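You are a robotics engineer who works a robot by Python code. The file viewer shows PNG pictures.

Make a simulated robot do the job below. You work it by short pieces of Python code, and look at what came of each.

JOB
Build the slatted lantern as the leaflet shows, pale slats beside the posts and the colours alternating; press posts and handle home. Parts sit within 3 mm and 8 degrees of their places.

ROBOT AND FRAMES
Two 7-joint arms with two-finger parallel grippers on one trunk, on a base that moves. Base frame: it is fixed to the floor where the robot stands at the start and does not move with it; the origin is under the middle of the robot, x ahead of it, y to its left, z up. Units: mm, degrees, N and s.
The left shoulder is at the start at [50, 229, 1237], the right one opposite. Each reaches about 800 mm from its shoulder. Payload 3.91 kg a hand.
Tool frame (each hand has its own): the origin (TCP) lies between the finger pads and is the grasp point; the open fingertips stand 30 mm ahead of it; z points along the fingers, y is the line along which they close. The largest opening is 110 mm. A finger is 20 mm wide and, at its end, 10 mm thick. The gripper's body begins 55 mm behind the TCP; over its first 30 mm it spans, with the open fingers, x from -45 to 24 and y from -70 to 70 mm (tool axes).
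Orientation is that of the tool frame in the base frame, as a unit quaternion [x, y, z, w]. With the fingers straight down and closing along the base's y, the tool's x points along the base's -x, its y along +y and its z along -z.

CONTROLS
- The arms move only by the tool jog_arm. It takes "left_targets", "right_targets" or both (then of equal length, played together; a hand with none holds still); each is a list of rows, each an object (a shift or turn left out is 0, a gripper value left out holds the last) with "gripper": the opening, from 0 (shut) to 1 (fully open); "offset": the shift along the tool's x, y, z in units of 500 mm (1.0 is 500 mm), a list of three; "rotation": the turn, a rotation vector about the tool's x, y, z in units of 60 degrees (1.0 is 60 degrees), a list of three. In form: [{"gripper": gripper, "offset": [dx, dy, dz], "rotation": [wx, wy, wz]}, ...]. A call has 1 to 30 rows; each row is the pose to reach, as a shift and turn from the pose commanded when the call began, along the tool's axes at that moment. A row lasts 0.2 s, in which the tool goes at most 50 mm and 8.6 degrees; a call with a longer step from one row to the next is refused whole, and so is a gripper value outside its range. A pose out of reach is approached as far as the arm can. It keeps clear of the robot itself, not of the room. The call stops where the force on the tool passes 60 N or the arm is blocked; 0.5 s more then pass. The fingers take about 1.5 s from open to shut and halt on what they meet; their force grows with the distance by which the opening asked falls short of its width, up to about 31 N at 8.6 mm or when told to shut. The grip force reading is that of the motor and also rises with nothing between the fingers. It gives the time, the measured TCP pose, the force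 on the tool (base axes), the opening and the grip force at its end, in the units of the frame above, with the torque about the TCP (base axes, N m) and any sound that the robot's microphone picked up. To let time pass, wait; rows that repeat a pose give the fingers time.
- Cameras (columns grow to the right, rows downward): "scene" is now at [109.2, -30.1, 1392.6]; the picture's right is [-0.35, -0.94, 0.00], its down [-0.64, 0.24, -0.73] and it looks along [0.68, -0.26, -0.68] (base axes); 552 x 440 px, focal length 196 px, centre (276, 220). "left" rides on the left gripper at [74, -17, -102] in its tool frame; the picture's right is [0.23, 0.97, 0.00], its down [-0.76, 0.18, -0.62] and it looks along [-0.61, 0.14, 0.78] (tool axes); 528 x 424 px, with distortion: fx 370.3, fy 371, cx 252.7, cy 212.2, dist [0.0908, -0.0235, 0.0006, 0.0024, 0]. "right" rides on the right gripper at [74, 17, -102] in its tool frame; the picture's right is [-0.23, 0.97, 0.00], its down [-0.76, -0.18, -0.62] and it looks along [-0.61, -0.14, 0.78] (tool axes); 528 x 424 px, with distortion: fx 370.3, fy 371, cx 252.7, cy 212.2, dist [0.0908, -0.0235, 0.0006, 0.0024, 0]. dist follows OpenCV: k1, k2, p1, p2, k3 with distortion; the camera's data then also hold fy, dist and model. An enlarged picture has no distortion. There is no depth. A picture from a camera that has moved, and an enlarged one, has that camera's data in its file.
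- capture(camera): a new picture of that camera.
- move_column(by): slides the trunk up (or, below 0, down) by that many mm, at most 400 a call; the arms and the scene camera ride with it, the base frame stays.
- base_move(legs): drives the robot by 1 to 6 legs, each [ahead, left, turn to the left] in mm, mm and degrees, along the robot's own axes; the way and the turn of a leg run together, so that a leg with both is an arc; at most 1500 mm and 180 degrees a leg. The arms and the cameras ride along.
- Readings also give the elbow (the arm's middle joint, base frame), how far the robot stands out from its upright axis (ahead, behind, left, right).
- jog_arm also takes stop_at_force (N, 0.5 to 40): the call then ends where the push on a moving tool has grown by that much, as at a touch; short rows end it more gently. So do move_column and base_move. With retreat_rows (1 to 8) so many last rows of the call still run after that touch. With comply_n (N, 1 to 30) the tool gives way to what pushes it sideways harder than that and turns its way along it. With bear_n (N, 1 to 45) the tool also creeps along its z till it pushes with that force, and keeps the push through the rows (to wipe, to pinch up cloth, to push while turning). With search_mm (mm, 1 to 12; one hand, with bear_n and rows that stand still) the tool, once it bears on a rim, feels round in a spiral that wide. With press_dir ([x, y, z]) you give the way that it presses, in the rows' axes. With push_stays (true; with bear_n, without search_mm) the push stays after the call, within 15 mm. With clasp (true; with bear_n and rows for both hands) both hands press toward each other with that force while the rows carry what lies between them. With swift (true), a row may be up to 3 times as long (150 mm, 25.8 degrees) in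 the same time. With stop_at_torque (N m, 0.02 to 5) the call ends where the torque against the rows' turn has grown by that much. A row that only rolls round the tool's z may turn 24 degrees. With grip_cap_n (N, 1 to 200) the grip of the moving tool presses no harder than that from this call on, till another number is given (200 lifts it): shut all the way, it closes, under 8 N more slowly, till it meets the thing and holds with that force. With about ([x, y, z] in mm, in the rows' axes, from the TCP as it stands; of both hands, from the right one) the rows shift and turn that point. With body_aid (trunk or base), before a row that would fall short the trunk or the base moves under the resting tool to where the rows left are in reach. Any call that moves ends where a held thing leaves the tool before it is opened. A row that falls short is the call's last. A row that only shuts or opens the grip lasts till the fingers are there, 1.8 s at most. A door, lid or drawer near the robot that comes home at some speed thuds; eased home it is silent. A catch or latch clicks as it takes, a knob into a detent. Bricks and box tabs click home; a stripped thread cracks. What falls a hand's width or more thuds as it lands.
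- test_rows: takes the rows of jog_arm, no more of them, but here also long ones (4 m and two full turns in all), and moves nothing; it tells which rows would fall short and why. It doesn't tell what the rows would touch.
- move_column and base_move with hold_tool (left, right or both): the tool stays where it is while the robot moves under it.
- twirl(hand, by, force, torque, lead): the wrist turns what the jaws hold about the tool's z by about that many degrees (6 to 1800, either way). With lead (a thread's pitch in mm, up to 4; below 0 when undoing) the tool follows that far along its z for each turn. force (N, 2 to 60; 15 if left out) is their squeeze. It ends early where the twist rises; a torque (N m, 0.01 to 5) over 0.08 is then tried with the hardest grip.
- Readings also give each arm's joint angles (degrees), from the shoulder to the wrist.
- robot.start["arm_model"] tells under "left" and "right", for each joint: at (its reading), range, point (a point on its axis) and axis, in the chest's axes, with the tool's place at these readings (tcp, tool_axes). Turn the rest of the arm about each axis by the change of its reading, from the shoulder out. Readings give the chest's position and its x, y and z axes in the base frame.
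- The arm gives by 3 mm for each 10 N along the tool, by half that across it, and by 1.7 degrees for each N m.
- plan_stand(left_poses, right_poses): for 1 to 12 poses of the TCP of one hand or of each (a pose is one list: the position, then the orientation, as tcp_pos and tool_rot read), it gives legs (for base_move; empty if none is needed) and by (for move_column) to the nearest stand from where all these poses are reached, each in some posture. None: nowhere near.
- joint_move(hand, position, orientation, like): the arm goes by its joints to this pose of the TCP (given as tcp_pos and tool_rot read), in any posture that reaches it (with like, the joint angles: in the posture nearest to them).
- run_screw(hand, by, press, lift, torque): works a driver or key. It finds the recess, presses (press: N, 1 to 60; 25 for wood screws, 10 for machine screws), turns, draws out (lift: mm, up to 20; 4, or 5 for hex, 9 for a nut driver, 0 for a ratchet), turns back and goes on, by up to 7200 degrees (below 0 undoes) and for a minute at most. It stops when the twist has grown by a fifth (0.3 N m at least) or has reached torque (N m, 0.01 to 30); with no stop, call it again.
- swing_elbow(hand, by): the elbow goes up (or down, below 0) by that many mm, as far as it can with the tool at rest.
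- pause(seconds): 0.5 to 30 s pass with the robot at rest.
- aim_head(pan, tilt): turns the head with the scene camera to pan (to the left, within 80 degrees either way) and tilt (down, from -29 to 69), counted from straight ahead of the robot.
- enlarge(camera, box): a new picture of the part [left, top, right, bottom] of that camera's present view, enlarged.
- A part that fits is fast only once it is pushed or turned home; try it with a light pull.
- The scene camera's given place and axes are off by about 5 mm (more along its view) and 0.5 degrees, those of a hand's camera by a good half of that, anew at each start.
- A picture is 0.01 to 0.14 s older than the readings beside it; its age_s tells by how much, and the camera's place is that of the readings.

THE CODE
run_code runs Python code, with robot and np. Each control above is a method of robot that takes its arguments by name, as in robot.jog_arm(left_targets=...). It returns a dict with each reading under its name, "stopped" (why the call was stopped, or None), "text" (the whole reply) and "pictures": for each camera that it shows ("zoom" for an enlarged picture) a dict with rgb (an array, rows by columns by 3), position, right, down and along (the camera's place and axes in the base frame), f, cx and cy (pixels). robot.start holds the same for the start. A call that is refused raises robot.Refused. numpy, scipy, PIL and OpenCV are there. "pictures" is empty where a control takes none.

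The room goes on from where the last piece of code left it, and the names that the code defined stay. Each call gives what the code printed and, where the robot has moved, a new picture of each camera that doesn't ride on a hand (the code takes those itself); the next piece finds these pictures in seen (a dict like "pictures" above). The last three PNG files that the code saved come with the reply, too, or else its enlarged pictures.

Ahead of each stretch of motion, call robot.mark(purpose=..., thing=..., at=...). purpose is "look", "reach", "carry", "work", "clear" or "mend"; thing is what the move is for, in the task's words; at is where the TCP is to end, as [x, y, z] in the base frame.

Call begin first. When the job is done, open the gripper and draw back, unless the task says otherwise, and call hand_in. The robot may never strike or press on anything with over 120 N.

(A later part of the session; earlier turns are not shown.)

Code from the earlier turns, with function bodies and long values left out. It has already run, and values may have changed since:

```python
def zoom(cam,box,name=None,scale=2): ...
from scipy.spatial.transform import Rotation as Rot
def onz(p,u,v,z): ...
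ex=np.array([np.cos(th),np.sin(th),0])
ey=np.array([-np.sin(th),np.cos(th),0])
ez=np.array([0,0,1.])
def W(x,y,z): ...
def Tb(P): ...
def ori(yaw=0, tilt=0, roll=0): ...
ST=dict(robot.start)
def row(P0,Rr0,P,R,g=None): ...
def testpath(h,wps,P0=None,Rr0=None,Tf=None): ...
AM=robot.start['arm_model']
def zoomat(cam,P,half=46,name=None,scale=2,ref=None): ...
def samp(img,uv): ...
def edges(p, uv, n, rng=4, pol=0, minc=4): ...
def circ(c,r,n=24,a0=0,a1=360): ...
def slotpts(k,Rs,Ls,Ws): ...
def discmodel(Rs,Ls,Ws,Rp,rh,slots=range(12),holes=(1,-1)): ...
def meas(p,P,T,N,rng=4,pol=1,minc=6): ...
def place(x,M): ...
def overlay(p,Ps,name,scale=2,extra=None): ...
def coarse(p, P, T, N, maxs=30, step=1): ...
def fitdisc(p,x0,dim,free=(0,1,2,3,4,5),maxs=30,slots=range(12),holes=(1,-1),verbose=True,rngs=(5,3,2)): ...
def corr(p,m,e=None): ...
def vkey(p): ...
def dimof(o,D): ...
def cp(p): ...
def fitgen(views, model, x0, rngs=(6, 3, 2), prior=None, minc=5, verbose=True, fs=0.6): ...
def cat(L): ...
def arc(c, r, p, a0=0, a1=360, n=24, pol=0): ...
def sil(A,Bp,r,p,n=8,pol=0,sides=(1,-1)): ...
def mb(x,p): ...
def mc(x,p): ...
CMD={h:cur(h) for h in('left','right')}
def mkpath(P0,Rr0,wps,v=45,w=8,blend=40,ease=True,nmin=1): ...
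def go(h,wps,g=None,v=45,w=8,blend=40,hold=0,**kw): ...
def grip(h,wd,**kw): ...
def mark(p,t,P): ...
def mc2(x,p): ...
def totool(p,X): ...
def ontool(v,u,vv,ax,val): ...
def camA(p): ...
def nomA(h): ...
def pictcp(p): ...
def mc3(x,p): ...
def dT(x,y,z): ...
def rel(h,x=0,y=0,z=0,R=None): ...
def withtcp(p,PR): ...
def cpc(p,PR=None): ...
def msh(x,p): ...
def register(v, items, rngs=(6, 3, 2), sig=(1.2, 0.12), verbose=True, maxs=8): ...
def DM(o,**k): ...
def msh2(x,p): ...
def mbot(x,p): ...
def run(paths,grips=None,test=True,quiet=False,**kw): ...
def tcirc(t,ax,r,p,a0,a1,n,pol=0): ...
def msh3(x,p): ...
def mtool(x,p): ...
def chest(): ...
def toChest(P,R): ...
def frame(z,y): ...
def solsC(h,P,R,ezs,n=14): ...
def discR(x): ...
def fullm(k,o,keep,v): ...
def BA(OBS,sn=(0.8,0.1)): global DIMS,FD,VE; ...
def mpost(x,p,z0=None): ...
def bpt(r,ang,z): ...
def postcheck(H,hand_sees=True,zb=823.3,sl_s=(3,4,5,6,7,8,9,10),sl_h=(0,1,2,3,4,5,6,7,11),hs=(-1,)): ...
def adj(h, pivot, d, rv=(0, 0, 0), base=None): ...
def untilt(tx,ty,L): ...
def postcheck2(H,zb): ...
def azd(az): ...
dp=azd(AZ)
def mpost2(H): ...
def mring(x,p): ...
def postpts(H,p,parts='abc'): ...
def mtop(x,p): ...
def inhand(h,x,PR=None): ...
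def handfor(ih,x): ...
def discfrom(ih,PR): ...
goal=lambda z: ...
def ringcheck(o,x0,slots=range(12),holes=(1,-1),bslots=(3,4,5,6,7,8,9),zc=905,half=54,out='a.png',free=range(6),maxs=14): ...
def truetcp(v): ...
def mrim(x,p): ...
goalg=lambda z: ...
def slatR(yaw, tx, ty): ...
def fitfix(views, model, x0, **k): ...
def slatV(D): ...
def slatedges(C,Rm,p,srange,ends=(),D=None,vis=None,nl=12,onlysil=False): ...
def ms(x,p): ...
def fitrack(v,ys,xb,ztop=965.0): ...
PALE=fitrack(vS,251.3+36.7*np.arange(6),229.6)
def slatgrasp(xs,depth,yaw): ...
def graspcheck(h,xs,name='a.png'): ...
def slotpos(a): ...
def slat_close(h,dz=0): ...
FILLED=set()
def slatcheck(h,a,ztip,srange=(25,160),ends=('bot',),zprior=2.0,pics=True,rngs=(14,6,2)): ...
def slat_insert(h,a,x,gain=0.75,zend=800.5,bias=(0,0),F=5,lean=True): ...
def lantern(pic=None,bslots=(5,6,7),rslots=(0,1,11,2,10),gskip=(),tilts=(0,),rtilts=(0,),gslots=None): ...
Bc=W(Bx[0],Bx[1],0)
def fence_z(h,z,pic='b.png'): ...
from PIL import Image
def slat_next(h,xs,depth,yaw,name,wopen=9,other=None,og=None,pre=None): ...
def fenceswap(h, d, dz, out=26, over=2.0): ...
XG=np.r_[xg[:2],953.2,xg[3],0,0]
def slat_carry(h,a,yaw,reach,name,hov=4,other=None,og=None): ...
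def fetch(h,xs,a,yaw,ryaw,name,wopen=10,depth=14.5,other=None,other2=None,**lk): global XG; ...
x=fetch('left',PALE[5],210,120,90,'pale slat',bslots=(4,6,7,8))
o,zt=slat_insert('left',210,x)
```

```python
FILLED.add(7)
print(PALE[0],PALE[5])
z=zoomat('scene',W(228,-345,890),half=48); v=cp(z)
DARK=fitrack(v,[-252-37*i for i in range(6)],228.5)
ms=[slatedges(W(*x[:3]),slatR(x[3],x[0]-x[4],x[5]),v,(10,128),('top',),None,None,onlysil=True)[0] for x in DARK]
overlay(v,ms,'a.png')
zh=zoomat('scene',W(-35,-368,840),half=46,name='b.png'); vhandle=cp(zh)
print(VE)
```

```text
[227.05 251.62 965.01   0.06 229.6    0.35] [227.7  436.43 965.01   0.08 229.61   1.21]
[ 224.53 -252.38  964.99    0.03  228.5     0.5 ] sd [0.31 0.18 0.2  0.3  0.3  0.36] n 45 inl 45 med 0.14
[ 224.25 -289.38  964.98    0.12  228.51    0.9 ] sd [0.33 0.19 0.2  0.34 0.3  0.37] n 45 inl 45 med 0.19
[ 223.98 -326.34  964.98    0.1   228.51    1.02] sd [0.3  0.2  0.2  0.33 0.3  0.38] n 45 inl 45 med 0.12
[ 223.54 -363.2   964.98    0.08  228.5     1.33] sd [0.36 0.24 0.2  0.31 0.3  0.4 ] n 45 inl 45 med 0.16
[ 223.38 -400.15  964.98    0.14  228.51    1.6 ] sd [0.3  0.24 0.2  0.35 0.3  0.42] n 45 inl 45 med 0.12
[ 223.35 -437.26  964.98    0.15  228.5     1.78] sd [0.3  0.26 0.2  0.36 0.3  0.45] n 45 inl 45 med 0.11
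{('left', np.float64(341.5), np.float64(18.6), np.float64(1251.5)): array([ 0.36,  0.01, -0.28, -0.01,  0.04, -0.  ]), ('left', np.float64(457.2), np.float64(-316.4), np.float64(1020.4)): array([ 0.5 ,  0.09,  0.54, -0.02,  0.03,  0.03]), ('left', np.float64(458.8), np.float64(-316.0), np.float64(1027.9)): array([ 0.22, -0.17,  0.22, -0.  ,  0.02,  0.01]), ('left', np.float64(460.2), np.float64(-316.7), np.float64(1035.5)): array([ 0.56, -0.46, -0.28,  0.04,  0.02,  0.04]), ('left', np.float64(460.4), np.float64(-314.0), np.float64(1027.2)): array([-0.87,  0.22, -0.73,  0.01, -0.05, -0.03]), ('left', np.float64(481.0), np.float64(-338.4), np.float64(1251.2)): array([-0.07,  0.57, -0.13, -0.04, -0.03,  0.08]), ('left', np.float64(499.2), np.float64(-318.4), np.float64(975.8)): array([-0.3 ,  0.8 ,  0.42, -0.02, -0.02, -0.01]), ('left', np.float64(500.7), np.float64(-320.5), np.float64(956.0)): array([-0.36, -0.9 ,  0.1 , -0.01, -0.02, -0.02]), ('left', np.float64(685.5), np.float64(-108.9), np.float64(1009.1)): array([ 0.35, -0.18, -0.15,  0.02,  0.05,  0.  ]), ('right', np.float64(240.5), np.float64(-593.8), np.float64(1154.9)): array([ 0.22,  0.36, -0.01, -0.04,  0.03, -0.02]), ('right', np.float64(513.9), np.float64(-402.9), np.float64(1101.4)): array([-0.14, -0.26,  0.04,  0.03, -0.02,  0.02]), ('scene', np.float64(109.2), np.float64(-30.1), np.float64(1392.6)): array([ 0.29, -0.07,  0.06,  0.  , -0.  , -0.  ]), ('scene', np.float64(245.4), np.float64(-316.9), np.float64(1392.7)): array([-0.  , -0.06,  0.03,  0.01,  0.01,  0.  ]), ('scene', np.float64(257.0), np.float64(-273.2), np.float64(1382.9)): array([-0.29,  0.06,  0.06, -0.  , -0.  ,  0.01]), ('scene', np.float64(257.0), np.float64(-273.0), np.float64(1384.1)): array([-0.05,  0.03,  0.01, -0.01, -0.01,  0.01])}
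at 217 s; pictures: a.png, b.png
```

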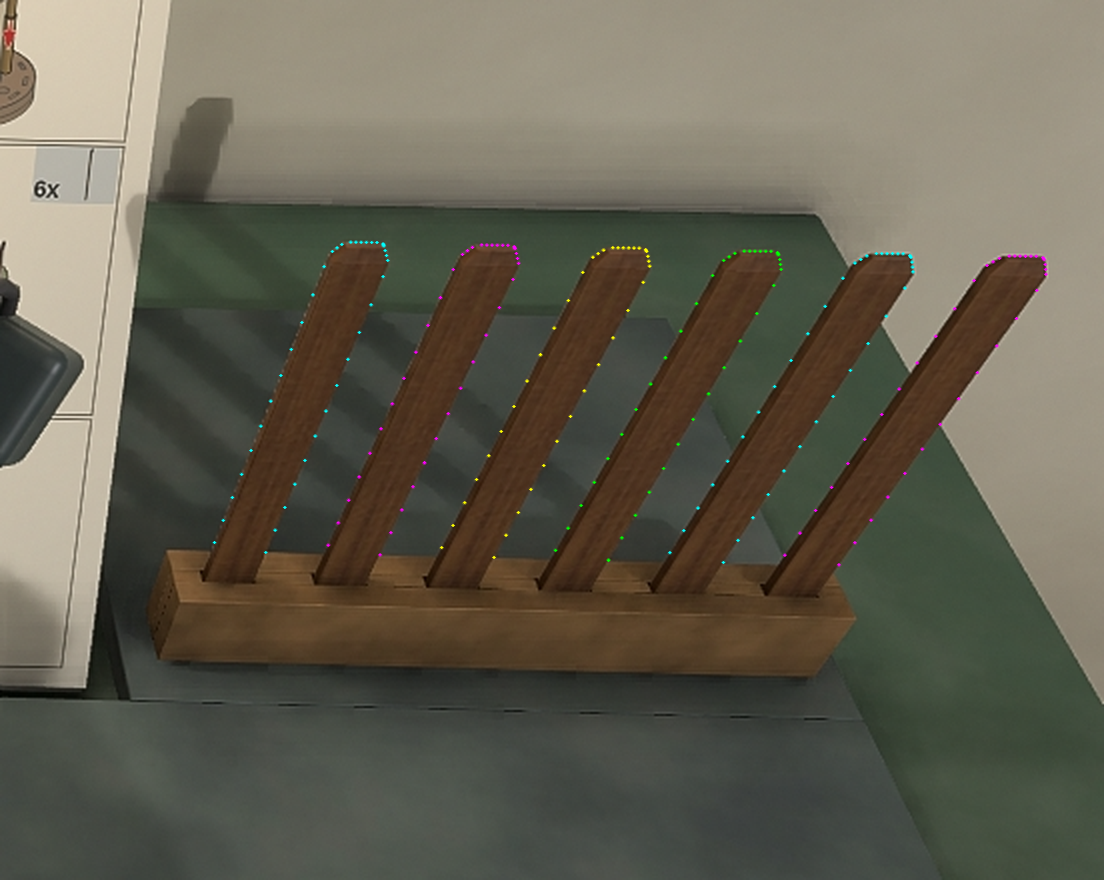

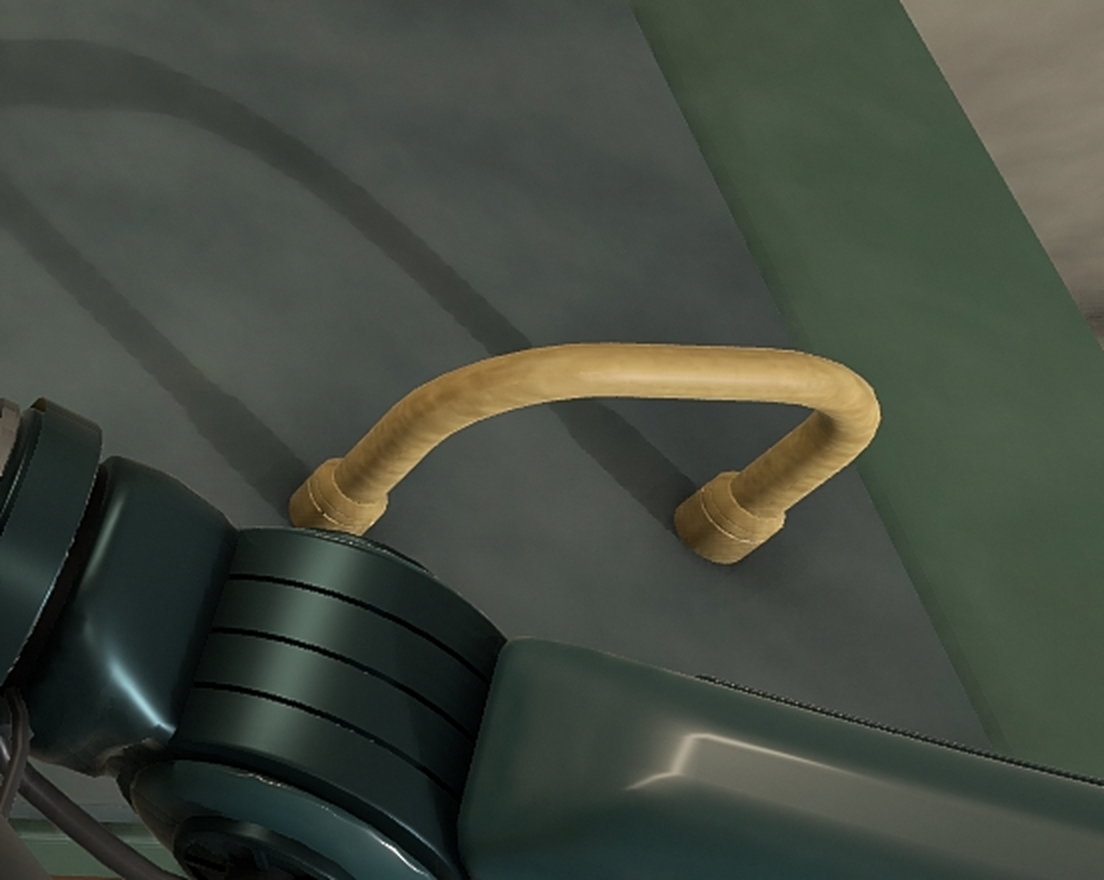

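```python
print(o['text'])
print([k for k in ST])
```

```text
time: 216.6
left_tcp_pos: [513.4, -336.5, 986.0]
left_tool_rot: [0.831, -0.557, 0.001, -0.002]
left_contact_force: [0.2, 0.1, 0.9]
left_wrist_torque: [-0.04, -0.05, 0.01]
left_gripper_width: 3.0
left_grasp_force: 30.7
left_joint angles: [112.1, 12.0, -125.4, 110.0, -77.2, 55.4, 36.4]
left_elbow: [558.1, -89.4, 1341.2]
right_tcp_pos: [520.1, -386.1, 905.7]
right_tool_rot: [0.227, 0.668, 0.671, 0.226]
right_contact_force: [0.3, 0.3, -0.1]
right_wrist_torque: [0.01, 0.02, 0.03]
right_gripper_width: 51.6
right_grasp_force: 0.0
right_joint angles: [44.0, 42.5, -96.1, 96.8, -136.1, -29.6, -87.1]
right_elbow: [230.0, -725.2, 1062.7]
left joints allow a turn about the tool's z of: [210.0, -150.0]
trunk travel left (down, up): [-459.0, 44.0]
robot x, y, heading: [152.8, -255.4, -16.8]
stands out: [456.0, 295.0, 341.0, 488.0]
chest position: [149.3, -256.3, 1240.5]
chest axes: [[0.9563, -0.2923, 0.0001], [0.2923, 0.9563, 0.0], [-0.0001, 0.0, 1.0]]
head pan, tilt: [11.9, 49.9]
stopped in row 23 (left hand): the force on the tool changed by as much as was asked; the commanded pose now lies on the row's line, as far along as the tool got
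['stopped', 'text', 'time', 'left_tcp_pos', 'left_tool_rot', 'left_contact_force', 'left_wrist_torque', 'left_gripper_width', 'left_grasp_force', 'left_joint angles', 'left_elbow', 'right_tcp_pos', 'right_tool_rot', 'right_contact_force', 'right_wrist_torque', 'right_gripper_width', 'right_grasp_force', 'right_joint angles', 'right_elbow', 'trunk travel left (down, up)', 'robot x, y, heading', 'stands out', 'chest position', 'chest axes', 'head pan, tilt', 'pictures', 'arm_model', "left joints allow a turn about the tool's z of", 'left_mean force', 'right_mean force', 'stopped in row 7 (left hand)', 'stopped in row 4 (left hand)', 'stopped in row 6 (left hand)', 'stopped in row 3 (left hand)', "right joints allow a turn about the tool's z of", 'heard', 'stopped in row 8 (right hand)', 'stopped in row 13 (right hand)', 'stopped in row 14 (left hand)', 'stopped in row 23 (left hand)']
at 217 s; pictures: none, as the robot has not moved
```

```python
rc=np.array([*ST['robot x, y, heading'][:2],0.]); print(Tb(rc))
def TfT(deg):
    Q=Rot.from_euler('z',-deg,degrees=True); return lambda P,R:(rc+Q.apply(P-rc),Q*R)
Tf=TfT(20)
dl=azd(-45); Rl=frame(dl,-ez)
PL,RL=CMD['left']; PR,RR=CMD['right']
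print('left turn',np.degrees((Tf(PL,Rl)[1]*RL.inv()).magnitude()))
wl=[(PL+ez*55,RL),Tf(Bc-190*dl+ez*1000,Rl),Tf(Bc-140*dl+ez*930,Rl),Tf(Bc-100*dl+ez*930,Rl),Tf(Bc-100*dl+ez*904,Rl)]
print(testpath('left',wl,PL,RL))
Pq,Rq=slatgrasp(DARK[0],14.5,-90); P5,_=slatgrasp(DARK[5],14.5,-90)
print('right turn',np.degrees((Tf(Pq,Rq)[1]*RR.inv()).magnitude()))
base=[(PR-45*dp,RR),(PR-60*dp+ez*90,RR),Tf(W(*Tb(Pq)[:2],1034),Rq),Tf(Pq,Rq),Tf(Pq+ez*55,Rq)]
print(testpath('right',base+[Tf(P5+ez*55,Rq),Tf(P5,Rq),Tf(P5+ez*55,Rq)],PR,RR))
for a,yw in [(0,-90),(60,-30),(300,-150),(120,-150),(180,-90),(240,-30)]:
    Sp=slotpos(a); print(a,yw,testpath('right',base+[Tf(Sp+ez*228,ori(yw)),Tf(Sp+ez*190,ori(yw)),Tf(Sp+ez*35,ori(yw))],PR,RR))
```

```text
[-413.13    5.36    0.  ]
left turn 122.7382379457024
left hand would fall short: row 2, 3, 4, 5 (row 2: joint 4 at its end (1 is at the shoulder); short by 49.0 mm and 66.0 degrees; another posture of the arm reaches the last pose; with body_aid the robot looks for a place from which the rows are in reach)
right turn 114.56689097318942
every row is in reach
0 -90 every row is in reach
60 -30 right hand would fall short: row 8 (row 8: the arm would meet the other arm; short by 115.0 mm and 0.0 degrees; another posture of the arm reaches the last pose; with body_aid the robot looks for a place from which the rows are in reach)
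300 -150 every row is in reach
120 -150 right hand would fall short: row 6, 7, 8 (row 6: the arm would meet the other arm; short by 29.0 mm and 4.0 degrees; the last pose is in reach with the trunk moved by -300.0 mm; with body_aid the robot looks for a place from which the rows are in reach)
180 -90 right hand would fall short: row 8 (row 8: the arm would meet the other arm; short by 125.0 mm and 0.0 degrees; the last pose is in reach with the trunk moved by -150.0 mm; with body_aid the robot looks for a place from which the rows are in reach)
240 -30 every row is in reach
at 217 s; pictures: scene
```

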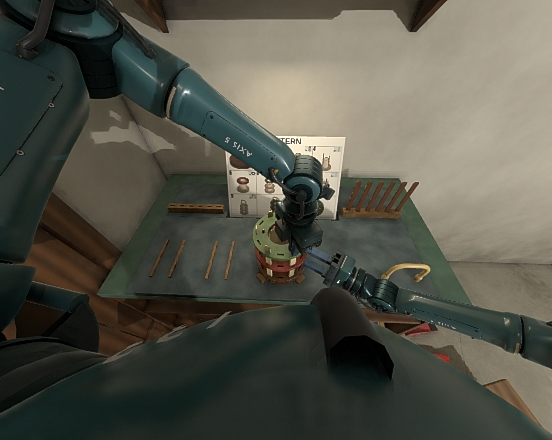

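```python
def short(t): return t[:170]
for az in (-60,-52,-45):
  dl=azd(az); Rl=frame(dl,-ez)
  for rr,zz in [(190,960),(230,940),(260,930),(160,1000)]:
    wl=[(PL+ez*55,RL),Tf(Bc-rr*dl+ez*zz,Rl),Tf(Bc-140*dl+ez*930,Rl),Tf(Bc-100*dl+ez*930,Rl),Tf(Bc-100*dl+ez*904,Rl)]
    print(az,rr,zz,short(testpath('left',wl,PL,RL)))
print(AM['left']['range'])
```

```text
-60 190 960 every row is in reach
-60 230 940 every row is in reach
-60 260 930 every row is in reach
-60 160 1000 every row is in reach
-52 190 960 left hand would fall short: row 2, 3, 4, 5 (row 2: joint 4, 5 at its end (1 is at the shoulder); short by 57.0 mm and 66.0 degrees; another posture of the arm reaches the
-52 230 940 left hand would fall short: row 2, 3, 4, 5 (row 2: joint 4, 5 at its end (1 is at the shoulder); short by 82.0 mm and 69.0 degrees; another posture of the arm reaches the
-52 260 930 left hand would fall short: row 2, 3, 4, 5 (row 2: joint 4 at its end (1 is at the shoulder); short by 108.0 mm and 75.0 degrees; another posture of the arm reaches the l
-52 160 1000 left hand would fall short: row 2, 3, 4, 5 (row 2: joint 4, 5 at its end (1 is at the shoulder); short by 30.0 mm and 61.0 degrees; another posture of the arm reaches the
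-45 190 960 left hand would fall short: row 2, 3, 4, 5 (row 2: joint 4, 5 at its end (1 is at the shoulder); short by 58.0 mm and 63.0 degrees; another posture of the arm reaches the
-45 230 940 left hand would fall short: row 2, 3, 4, 5 (row 2: joint 4 at its end (1 is at the shoulder); short by 89.0 mm and 70.0 degrees; another posture of the arm reaches the la
-45 260 930 left hand would fall short: row 2, 3, 4, 5 (row 2: joint 4 at its end (1 is at the shoulder); short by 113.0 mm and 74.0 degrees; another posture of the arm reaches the l
-45 160 1000 left hand would fall short: row 2, 3, 4, 5 (row 2: joint 4, 5 at its end (1 is at the shoulder); short by 32.0 mm and 59.0 degrees; another posture of the arm reaches the
[[-66.0, 170.0], [-23.0, 147.0], [-147.0, 147.0], [2.0, 144.0], [-164.0, 164.0], [-115.0, 115.0], [-172.0, 172.0]]
at 217 s; pictures: scene
```

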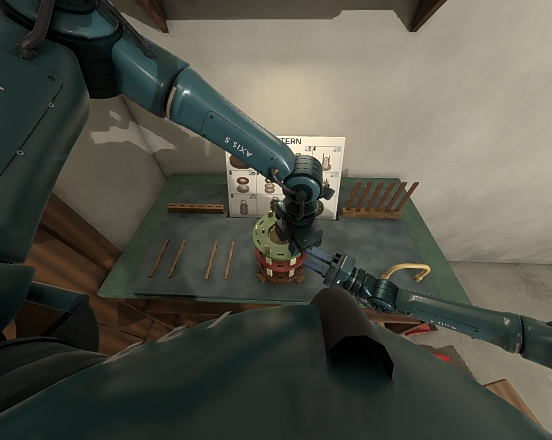

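```python
dl=azd(-60); Rl=frame(dl,-ez)
Lpre=Tf(Bc-215*dl+ez*1050,Rl); Rpre=Tf(W(*Tb(Pq)[:2],1034),Rq)
print(Tb(Lpre[0]),Tb(Rpre[0]))
pl=mkpath(PL,RL,[(W(*Tb(PL)[:2],1040),RL,24),Lpre],blend=16)
pr=mkpath(PR,RR,[(PR-8*dp-ez*1.2,RR,10),(PR-48*dp-ez*1.2,RR,24),(PR-66*dp+ez*70,RR),Rpre],blend=14)
n=max(len(pl),len(pr)); print(len(pl),len(pr))
pad=lambda p,n:list(p)+[p[-1]]*(n-len(p))
def rows_(h,p): return [row(*CMD[h],P,R) for P,R in p]
L2=pad(pl,n)+[Tf(Bc-135*dl+ez*931,Rl),Tf(Bc-96*dl+ez*931,Rl),Tf(Bc-100*dl+ez*904,Rl)]
R2=pad(pr,n)+[Tf(Pq,Rq)]*3
print(robot.test_rows(left_targets=rows_('left',L2),right_targets=rows_('right',R2))['text'])
for p in pl: print(np.round(Tb(p[0])),np.round([p[1].apply([0,0,1])@ex,p[1].apply([0,0,1])@ey,p[1].apply([0,0,1])[2]],2))
for p in pr: print(np.round(Tb(p[0])),np.round([p[1].apply([0,0,1])@ex,p[1].apply([0,0,1])@ey,p[1].apply([0,0,1])[2]],2))
```

```text
[ -50.82   67.34 1050.  ] [ 101.45 -456.24 1034.  ]
20 20
left hand would fall short: row 11, 12, 13, 14, 15, 16, 17, 18, 19, 20 (row 11: joint 4 at its end (1 is at the shoulder); short by 7.0 mm and 8.0 degrees; another posture of the arm reaches the last pose; with body_aid the robot looks for a place from which the rows are in reach)
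[-44. -31. 999.] [ 0. -0. -1.]
[ -44.  -31. 1023.] [ 0. -0. -1.]
[ -44.  -30. 1032.] [ 0.03 -0.01 -1.  ]
[ -45.  -26. 1038.] [ 0.12 -0.06 -0.99]
[ -45.  -19. 1041.] [ 0.21 -0.12 -0.97]
[ -46.  -12. 1042.] [ 0.29 -0.19 -0.94]
[ -46.   -6. 1043.] [ 0.36 -0.26 -0.9 ]
[ -46.   -0. 1043.] [ 0.41 -0.33 -0.85]
[ -47.    6. 1044.] [ 0.46 -0.41 -0.79]
[ -47.   12. 1044.] [ 0.5  -0.48 -0.72]
[ -48.   18. 1045.] [ 0.52 -0.56 -0.65]
[ -48.   23. 1046.] [ 0.52 -0.63 -0.57]
[ -48.   29. 1046.] [ 0.52 -0.7  -0.49]
[ -49.   35. 1047.] [ 0.5  -0.76 -0.41]
[ -49.   41. 1047.] [ 0.46 -0.82 -0.33]
[ -49.   47. 1048.] [ 0.42 -0.87 -0.25]
[ -50.   53. 1049.] [ 0.36 -0.92 -0.17]
[ -50.   59. 1049.] [ 0.29 -0.95 -0.1 ]
[ -51.   65. 1050.] [ 0.21 -0.98 -0.03]
[ -51.   67. 1050.] [ 0.17 -0.98  0.  ]
[-35. -83. 904.] [0.5  0.87 0.  ]
[ -45. -100.  904.] [0.5  0.87 0.  ]
[ -56. -120.  909.] [0.5  0.87 0.  ]
[ -62. -129.  946.] [0.5  0.87 0.  ]
[ -62. -142.  975.] [ 0.52  0.85 -0.03]
[ -51. -164.  980.] [ 0.57  0.81 -0.12]
[ -39. -186.  984.] [ 0.61  0.76 -0.21]
[ -28. -208.  988.] [ 0.64  0.71 -0.31]
[ -17. -229.  992.] [ 0.65  0.64 -0.4 ]
[  -5. -251.  996.] [ 0.65  0.58 -0.5 ]
[   6. -273. 1000.] [ 0.63  0.51 -0.59]
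[  17. -294. 1004.] [ 0.6   0.44 -0.67]
[  29. -316. 1008.] [ 0.55  0.37 -0.75]
[  40. -338. 1012.] [ 0.49  0.3  -0.82]
[  51. -360. 1016.] [ 0.42  0.24 -0.88]
[  62. -381. 1020.] [ 0.34  0.17 -0.92]
[  74. -403. 1024.] [ 0.25  0.12 -0.96]
[  85. -425. 1028.] [ 0.15  0.06 -0.99]
[  96. -446. 1032.] [ 0.05  0.02 -1.  ]
[ 101. -456. 1034.] [ 0.  0. -1.]
at 217 s; pictures: scene
```

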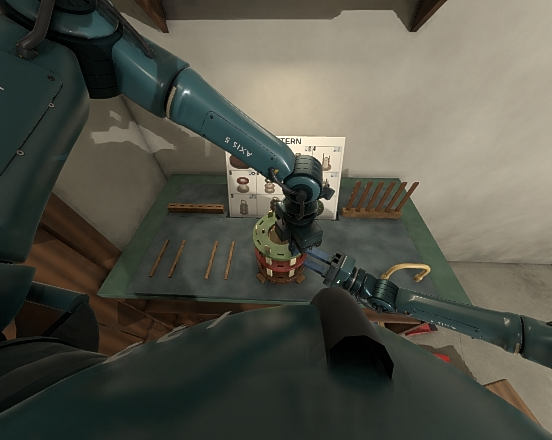

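```python
res={}
for rr,zz in [(215,1050),(215,1030),(260,1030)]:
  Lpre=Tf(Bc-rr*dl+ez*zz,Rl)
  for ym,tm in [(60,30),(50,20),(65,45),(40,35),(75,25)]:
    Pm=0.5*(W(*Tb(PL)[:2],1040)+Lpre[0])
    pl=mkpath(PL,RL,[(W(*Tb(PL)[:2],1040),RL,24),(Pm,ori(ym,0)*Rot.from_euler('x',0,degrees=True) if tm==0 else Rot.from_rotvec(np.radians(tm)*azd(ym))*ori(ym)),Lpre],blend=16)
    Rt=pl[-1][1]
    L2=pl+[Tf(Bc-135*dl+ez*931,Rl),Tf(Bc-96*dl+ez*931,Rl),Tf(Bc-100*dl+ez*904,Rl)]
    t=robot.test_rows(left_targets=rows_('left',L2))['text']; print(rr,zz,ym,tm,len(pl),short(t)); res[rr,zz,ym,tm]=pl
print((Rot.from_rotvec(np.radians(90)*azd(10))*ori(10)).apply(np.eye(3)).round(2),Tf(PL,Rl)[1].apply(np.eye(3)).round(2))
```

```text
Traceback (most recent call last):
  File "code106", line 9, in <module>
    t=robot.test_rows(left_targets=rows_('left',L2))['text']; print(rr,zz,ym,tm,len(pl),short(t)); res[rr,zz,ym,tm]=pl
      ~~~~~~~~~~~~~~~^^^^^^^^^^^^^^^^^^^^^^^^^^^^^^^
Refused: the rows must be a list of 1 to 30 entries
at 217 s; pictures: none, as the robot has not moved
```

```python
res={}
for rr,zz in [(215,1050),(215,1030),(260,1030)]:
  Lpre=Tf(Bc-rr*dl+ez*zz,Rl)
  for ym,tm in [(60,40),(50,30),(45,45),(30,35),(20,30)]:
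    Pm=0.5*(W(*Tb(PL)[:2],1040)+Lpre[0])
    pl=mkpath(PL,RL,[(W(*Tb(PL)[:2],1040),RL,24),(Pm,Rot.from_rotvec(-np.radians(tm)*azd(ym))*ori(ym)),Lpre],blend=16)
    L2=pl+[Tf(Bc-135*dl+ez*931,Rl),Tf(Bc-96*dl+ez*931,Rl),Tf(Bc-100*dl+ez*904,Rl)]
    t=robot.test_rows(left_targets=rows_('left',L2[:30]))['text']; print(rr,zz,ym,tm,len(pl),short(t)); res[rr,zz,ym,tm]=pl
```

```text
215 1050 60 40 21 left hand would fall short: row 13, 14, 15, 16, 17, 18, 19, 20, 21, 22 (row 13: joint 4 at its end (1 is at the shoulder); short by 8.0 mm and 9.0 degrees; another postur
215 1050 50 30 22 left hand would fall short: row 15, 16, 17, 18 (row 15: joint 4 at its end (1 is at the shoulder); short by 5.0 mm and 7.0 degrees; another posture of the arm reaches the
215 1050 45 45 21 left hand would fall short: row 13, 14, 15, 16, 17, 18, 19, 20, 21 (row 13: joint 4 at its end (1 is at the shoulder); short by 4.0 mm and 4.0 degrees; another posture of
215 1050 30 35 23 every row is in reach
215 1050 20 30 24 every row is in reach
215 1030 60 40 21 left hand would fall short: row 13, 14, 15, 16, 17, 18, 19, 20, 21, 22 (row 13: joint 4 at its end (1 is at the shoulder); short by 7.0 mm and 8.0 degrees; another postur
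215 1030 50 30 22 left hand would fall short: row 15 (row 15: joint 4 at its end (1 is at the shoulder); short by 3.0 mm and 3.0 degrees; another posture of the arm reaches the last pose; 
215 1030 45 45 21 left hand would fall short: row 14, 15, 16, 17, 18 (row 14: joint 4 at its end (1 is at the shoulder); short by 8.0 mm and 8.0 degrees; another posture of the arm reaches
215 1030 30 35 23 every row is in reach
215 1030 20 30 24 every row is in reach
260 1030 60 40 21 left hand would fall short: row 12, 13, 14, 15, 16, 17, 18, 19, 20, 21, 22 (row 12: joint 4 at its end (1 is at the shoulder); short by 10.0 mm and 8.0 degrees; another p
260 1030 50 30 22 left hand would fall short: row 14, 15, 16, 17, 18, 19, 20, 21, 22 (row 14: joint 4 at its end (1 is at the shoulder); short by 8.0 mm and 7.0 degrees; another posture of
260 1030 45 45 21 left hand would fall short: row 12, 13, 14, 15, 16, 17, 18, 19, 20, 21, 22 (row 12: joint 4 at its end (1 is at the shoulder); short by 5.0 mm and 4.0 degrees; another po
260 1030 30 35 23 every row is in reach
260 1030 20 30 24 left hand would fall short: row 25, 26, 27 (row 25: the arm would meet the robot's body; short by 26.0 mm and 0.0 degrees; another posture of the arm reaches the last pos
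at 217 s; pictures: scene
```

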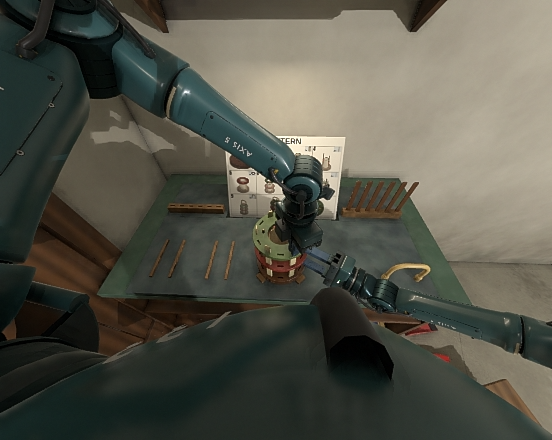

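```python
pl=res[215,1050,30,35]
n=max(len(pl),len(pr))
L2=pad(pl,n)+[Tf(Bc-135*dl+ez*931,Rl),Tf(Bc-96*dl+ez*931,Rl),Tf(Bc-100*dl+ez*904,Rl)]
R2=pad(pr,n)+[Tf(Pq,Rq)]*3
t=robot.test_rows(left_targets=rows_('left',L2),right_targets=rows_('right',R2))['text']; print(t)
assert 'every row is in reach' in t
mark('clear','pale slat',pl[-1][0])
grip('left',10,quiet=True)
o=run({'left':pl,'right':pr},{'left':[10,10,10,10,52],'right':[52]*5+[20]})
xg,xr=lantern(pic='a.png',bslots=(4,6,8),rslots=(0,2,10))
```

```text
every row is in reach
 err left [-1.43  0.04 -0.2 ] [ 0.17 -0.16 -0.21]
 err right [-3.18 -2.56 -0.8 ] [ 0.22 -0.14  0.02]
t=222.2 stopped=None
 left: T[ -52.26   67.38 1049.8 ] F[-0.1  0.5  0.2] Tq[ 0.02  0.   -0.04] w=51.9 g=0.1 q=[  51.   76.  -90.  126. -152.  -27.  -63.] el=[-205.  500. 1181.]
 right: T[  98.28 -458.8  1033.2 ] F[0.  0.5 0.2] Tq[0.03 0.   0.01] w=19.6 g=0.1 q=[  97.   42. -108.   58.  -78.   82.  -65.] el=[-200. -462. 1263.]
green [ -0.51   0.77 953.5   -0.24  -0.05   0.01] 72 / 84 | red [ -0.43   0.48 891.3   -0.1   -0.06   0.02] 36 / 42 | cam [-0.17 -0.2   0.12]
at 222 s; pictures: scene, a.png
```

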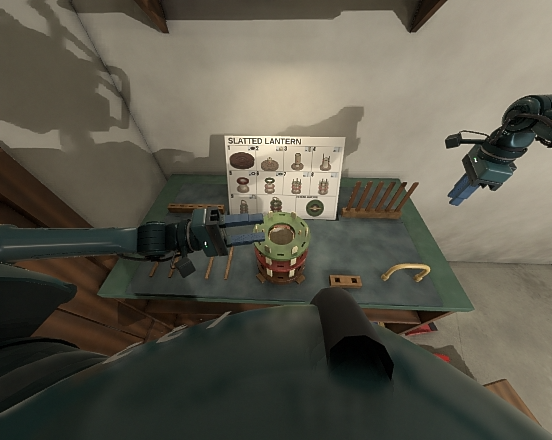

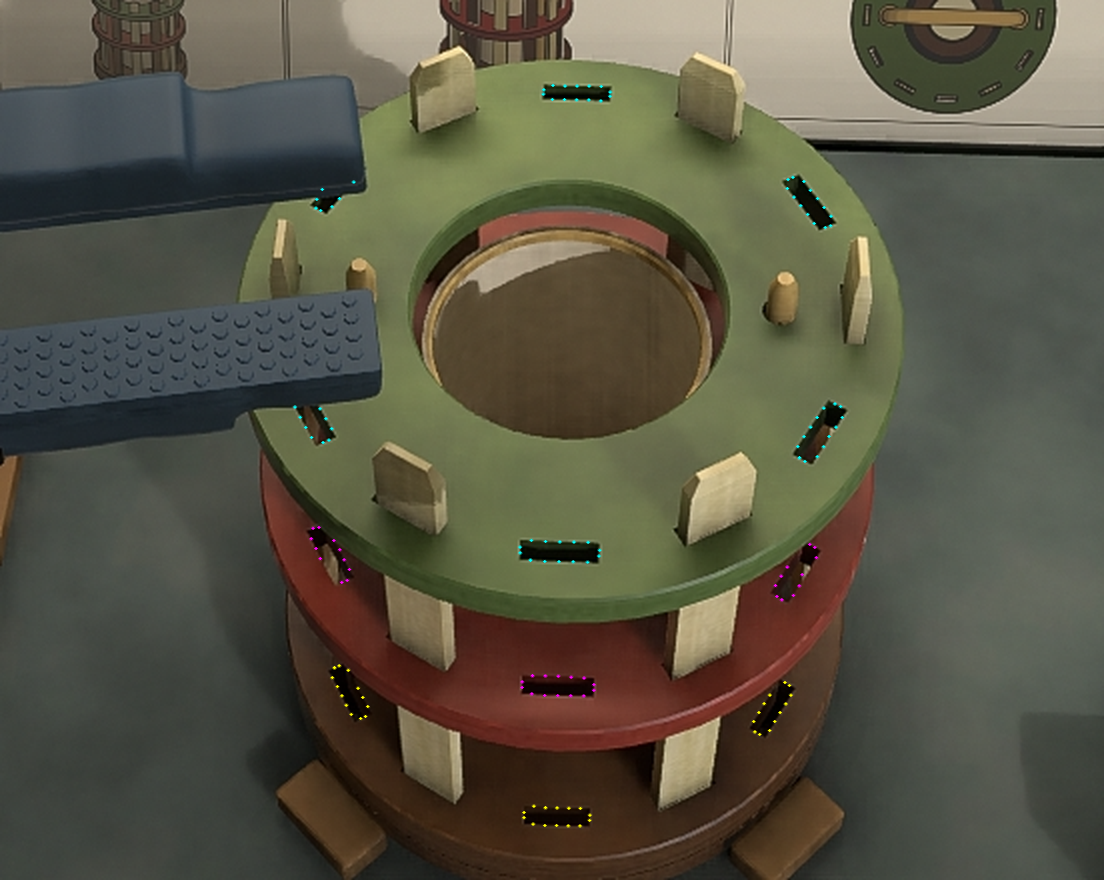

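```python
o=robot.capture(camera='scene'); ps=o['pictures']['scene']; ps['cam']='scene'; Image.fromarray(ps['rgb']).resize((1656,1320),Image.BICUBIC).save('a.png')
pc=cp(ps)
for uv in [(460,261),(500,263),(548,266)]: print(Tb(onz(pc,*uv,0)))
zh=zoomat('scene',W(-35,-368,840),half=40,name='b.png'); vhandle=cp(zh)
print(ST['stands out'])
```

```text
[  489.72 -1390.59     0.  ]
[  482.07 -1686.56     0.  ]
[  467.93 -2030.68     0.  ]
[645.0, 295.0, 587.0, 488.0]
at 222 s; pictures: a.png, b.png
```

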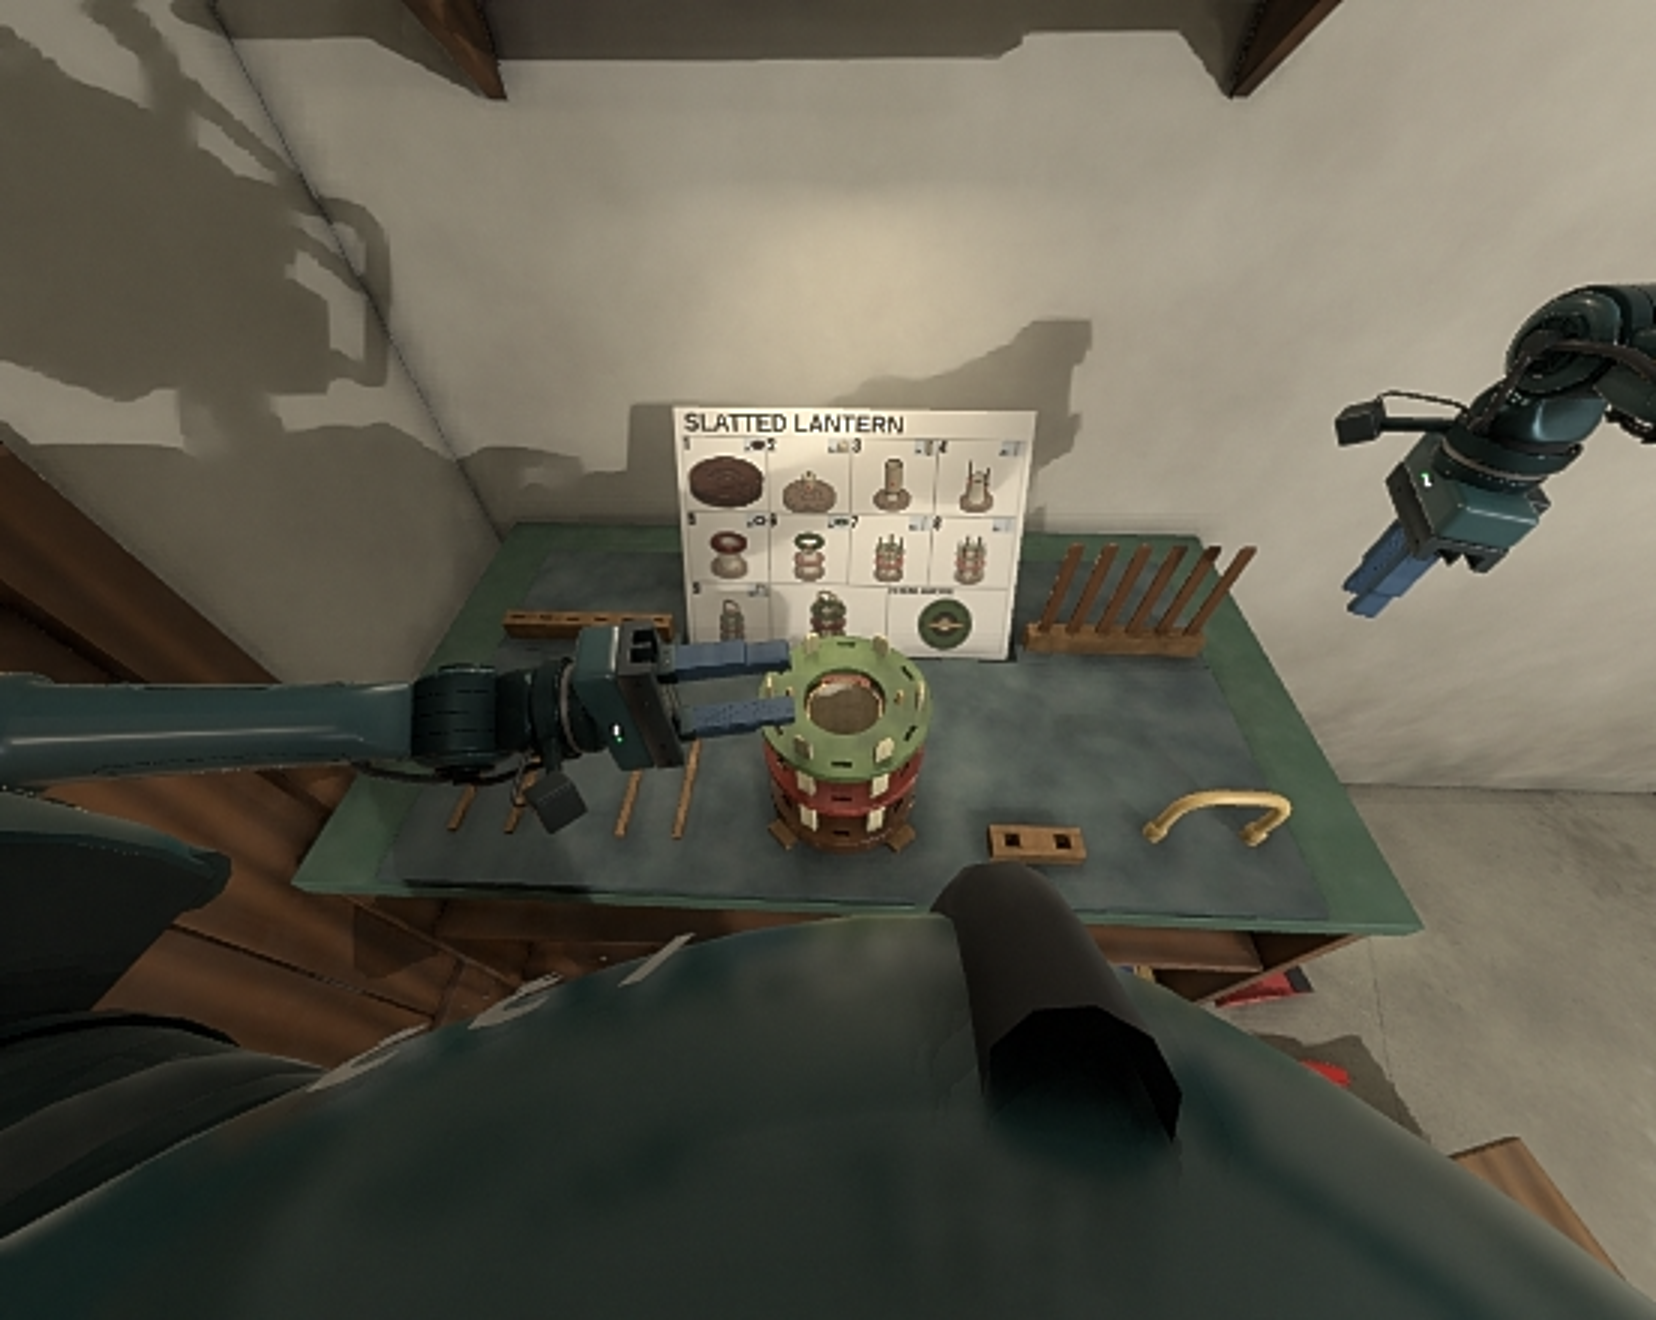

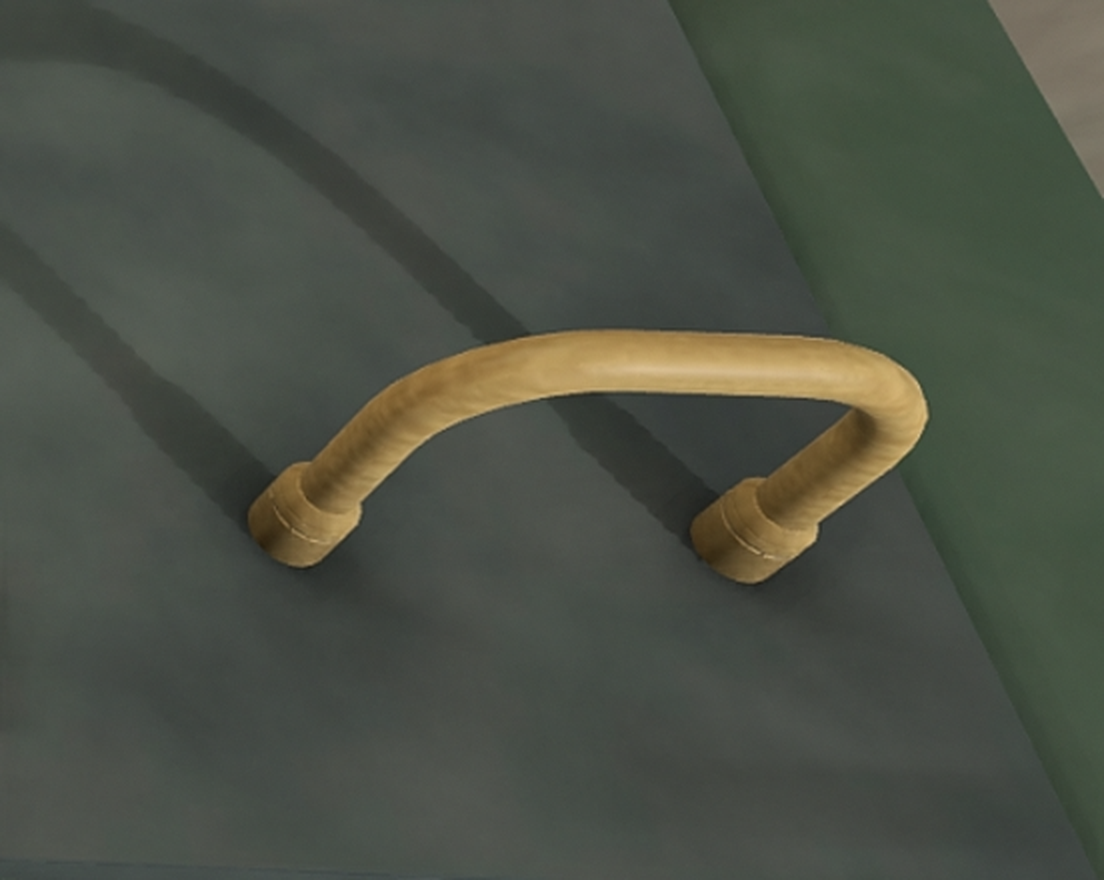

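```python
def ray(p,u,v):
    d=np.array(p['along'])+np.array(p['right'])*(u-p['cx'])/p['f']+np.array(p['down'])*(v-p['cy'])/p['f']; return np.array(p['position']),d
def onx(p,u,v,xw):
    c,d=ray(p,u,v); c_=Tb(c); d_=np.array([d@ex,d@ey,d[2]]); return c_+d_*(xw-c_[0])/d_[0]
for uv in [(240,45),(330,222),(460,462),(497,535)]: print(onx(pc,uv[0]/3,uv[1]/3,495))
for uv in [(515,522),(1200,538),(295,885),(1422,928)]: print('table',Tb(onz(pc,uv[0]/3,uv[1]/3,792)))
for uv in [(455,985),(520,985),(500,1000)]: print('floor',Tb(onz(pc,uv[0]/3,uv[1]/3,0)))
el=np.array(ST['left_elbow']); print(Tb(el),Tb(TfT(-20)(el,RL)[0]))
```

```text
[ 495.    596.07 1332.03]
[ 495.    601.34 1192.09]
[495.   600.2  888.38]
[495.   604.17 749.4 ]
table [475.57 547.33 792.  ]
table [ 463.45 -551.72  792.  ]
table [-113.06  542.16  792.  ]
table [-116.6  -543.49  792.  ]
floor [-53.03 804.7    0.  ]
floor [-48.3  667.78   0.  ]
floor [-77.08 698.88   0.  ]
[-205.14  500.44 1180.7 ] [-387.01  541.72 1180.7 ]
at 222 s; pictures: none, as the robot has not moved
```

```python
for nm,uv in [('box',(1450,1155)),('box2',(1515,1138)),('box3',(1625,1310)),('red',(1345,1075)),('red2',(1305,1062)),('red3',(1310,990)),('leg',(1200,1005))]:
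    print(nm,[np.round(Tb(onz(pc,uv[0]/3,uv[1]/3,z))).tolist() for z in (0,200,450)])
z=zoom('scene',[380,300,552,437],'a.png',2)
def TfM(deg,sh):
    Q=Rot.from_euler('z',-deg,degrees=True); return lambda P,R:(rc+Q.apply(P-sh-rc),Q*R)
PL,RL=CMD['left']; PR,RR=CMD['right']
for deg,dy in [(20,-50),(18,-70),(15,-90)]:
    Tf=TfM(deg,dT(0,dy,0)); print('----',deg,dy)
    wl=[Tf(Bc-150*dl+ez*1000,Rl),Tf(Bc-135*dl+ez*931,Rl),Tf(Bc-96*dl+ez*931,Rl),Tf(Bc-125*dl+ez*904,Rl),Tf(Bc-100*dl+ez*904,Rl)]
    print(testpath('left',wl,PL,RL))
    for a,yw in [(60,-30),(300,-150),(120,-150),(180,-90),(240,-30)]:
        Sp=slotpos(a); wr=[Tf(Pq+ez*55,Rq),Tf(Pq,Rq),Tf(P5+ez*55,Rq),Tf(P5,Rq),Tf(P5+ez*55,Rq),Tf(Sp+ez*228,ori(yw)),Tf(Sp+ez*35,ori(yw))]
        print(a,short(robot.test_rows(left_targets=rows_('left',pad(wl,len(wr))),right_targets=rows_('right',wr))['text']))
```

```text
box [[-258.0, -1097.0, 0.0], [-264.0, -937.0, 200.0], [-272.0, -738.0, 450.0]]
box2 [[-230.0, -1229.0, 0.0], [-240.0, -1050.0, 200.0], [-253.0, -827.0, 450.0]]
box3 [[-440.0, -1251.0, 0.0], [-419.0, -1069.0, 200.0], [-394.0, -841.0, 450.0]]
red [[-145.0, -972.0, 0.0], [-168.0, -831.0, 200.0], [-196.0, -654.0, 450.0]]
red2 [[-127.0, -906.0, 0.0], [-152.0, -774.0, 200.0], [-183.0, -610.0, 450.0]]
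red3 [[-1.0, -977.0, 0.0], [-44.0, -835.0, 200.0], [-98.0, -657.0, 450.0]]
leg [[-36.0, -740.0, 0.0], [-74.0, -632.0, 200.0], [-122.0, -497.0, 450.0]]
---- 20 -50
every row is in reach
60 every row is in reach
300 every row is in reach
120 every row is in reach
180 every row is in reach
240 every row is in reach
---- 18 -70
every row is in reach
60 every row is in reach
300 every row is in reach
120 every row is in reach
180 every row is in reach
240 every row is in reach
---- 15 -90
every row is in reach
60 every row is in reach
300 every row is in reach
120 every row is in reach
180 every row is in reach
240 every row is in reach
at 222 s; pictures: scene, a.png
```

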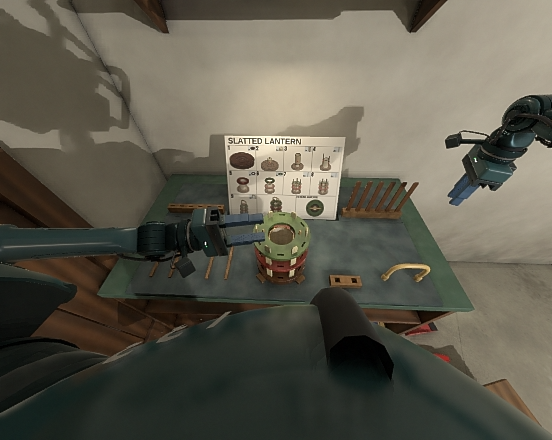

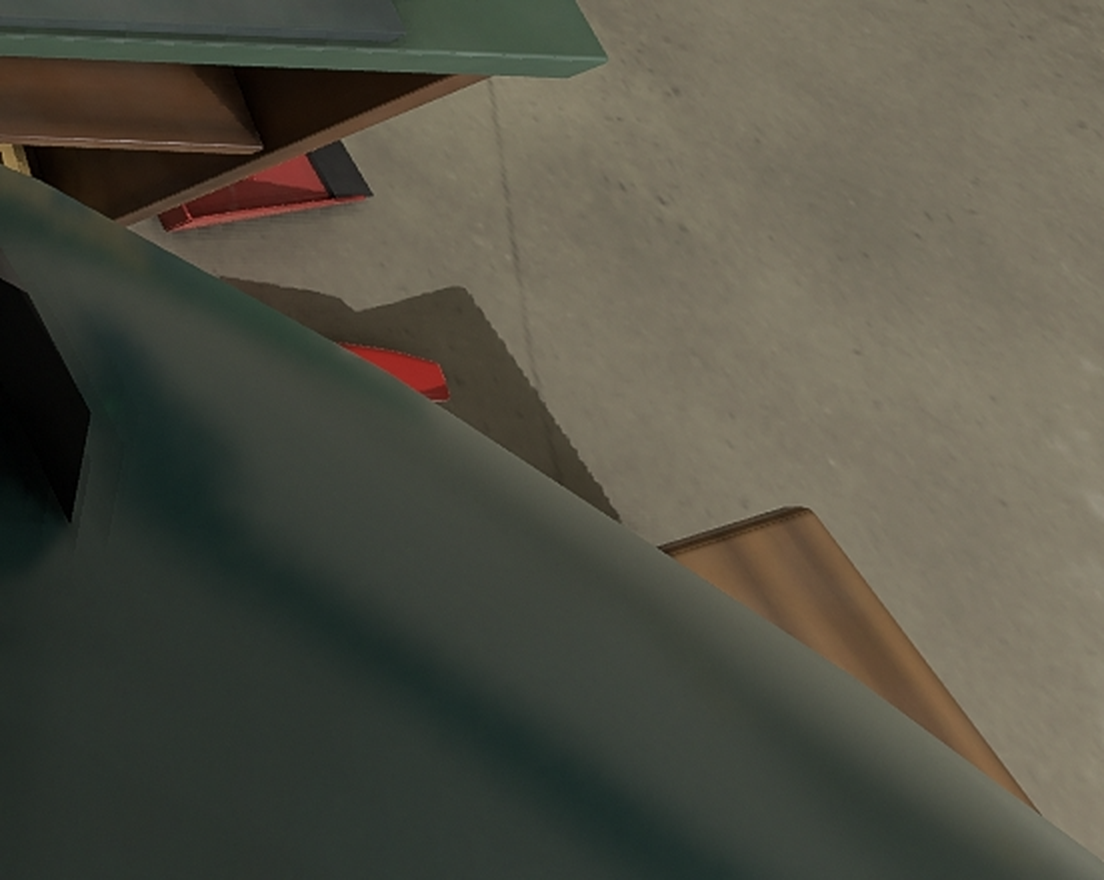

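```python
o=robot.capture(camera='right'); p=o['pictures']['right']; Image.fromarray(p['rgb']).resize((1056,848),Image.BICUBIC).save('a.png'); pr_=p
ps0=robot.start['pictures']['scene']; Image.fromarray(ps0['rgb']).resize((1104,880),Image.BICUBIC).save('b.png')
```

```text
at 222 s; pictures: a.png, b.png
```

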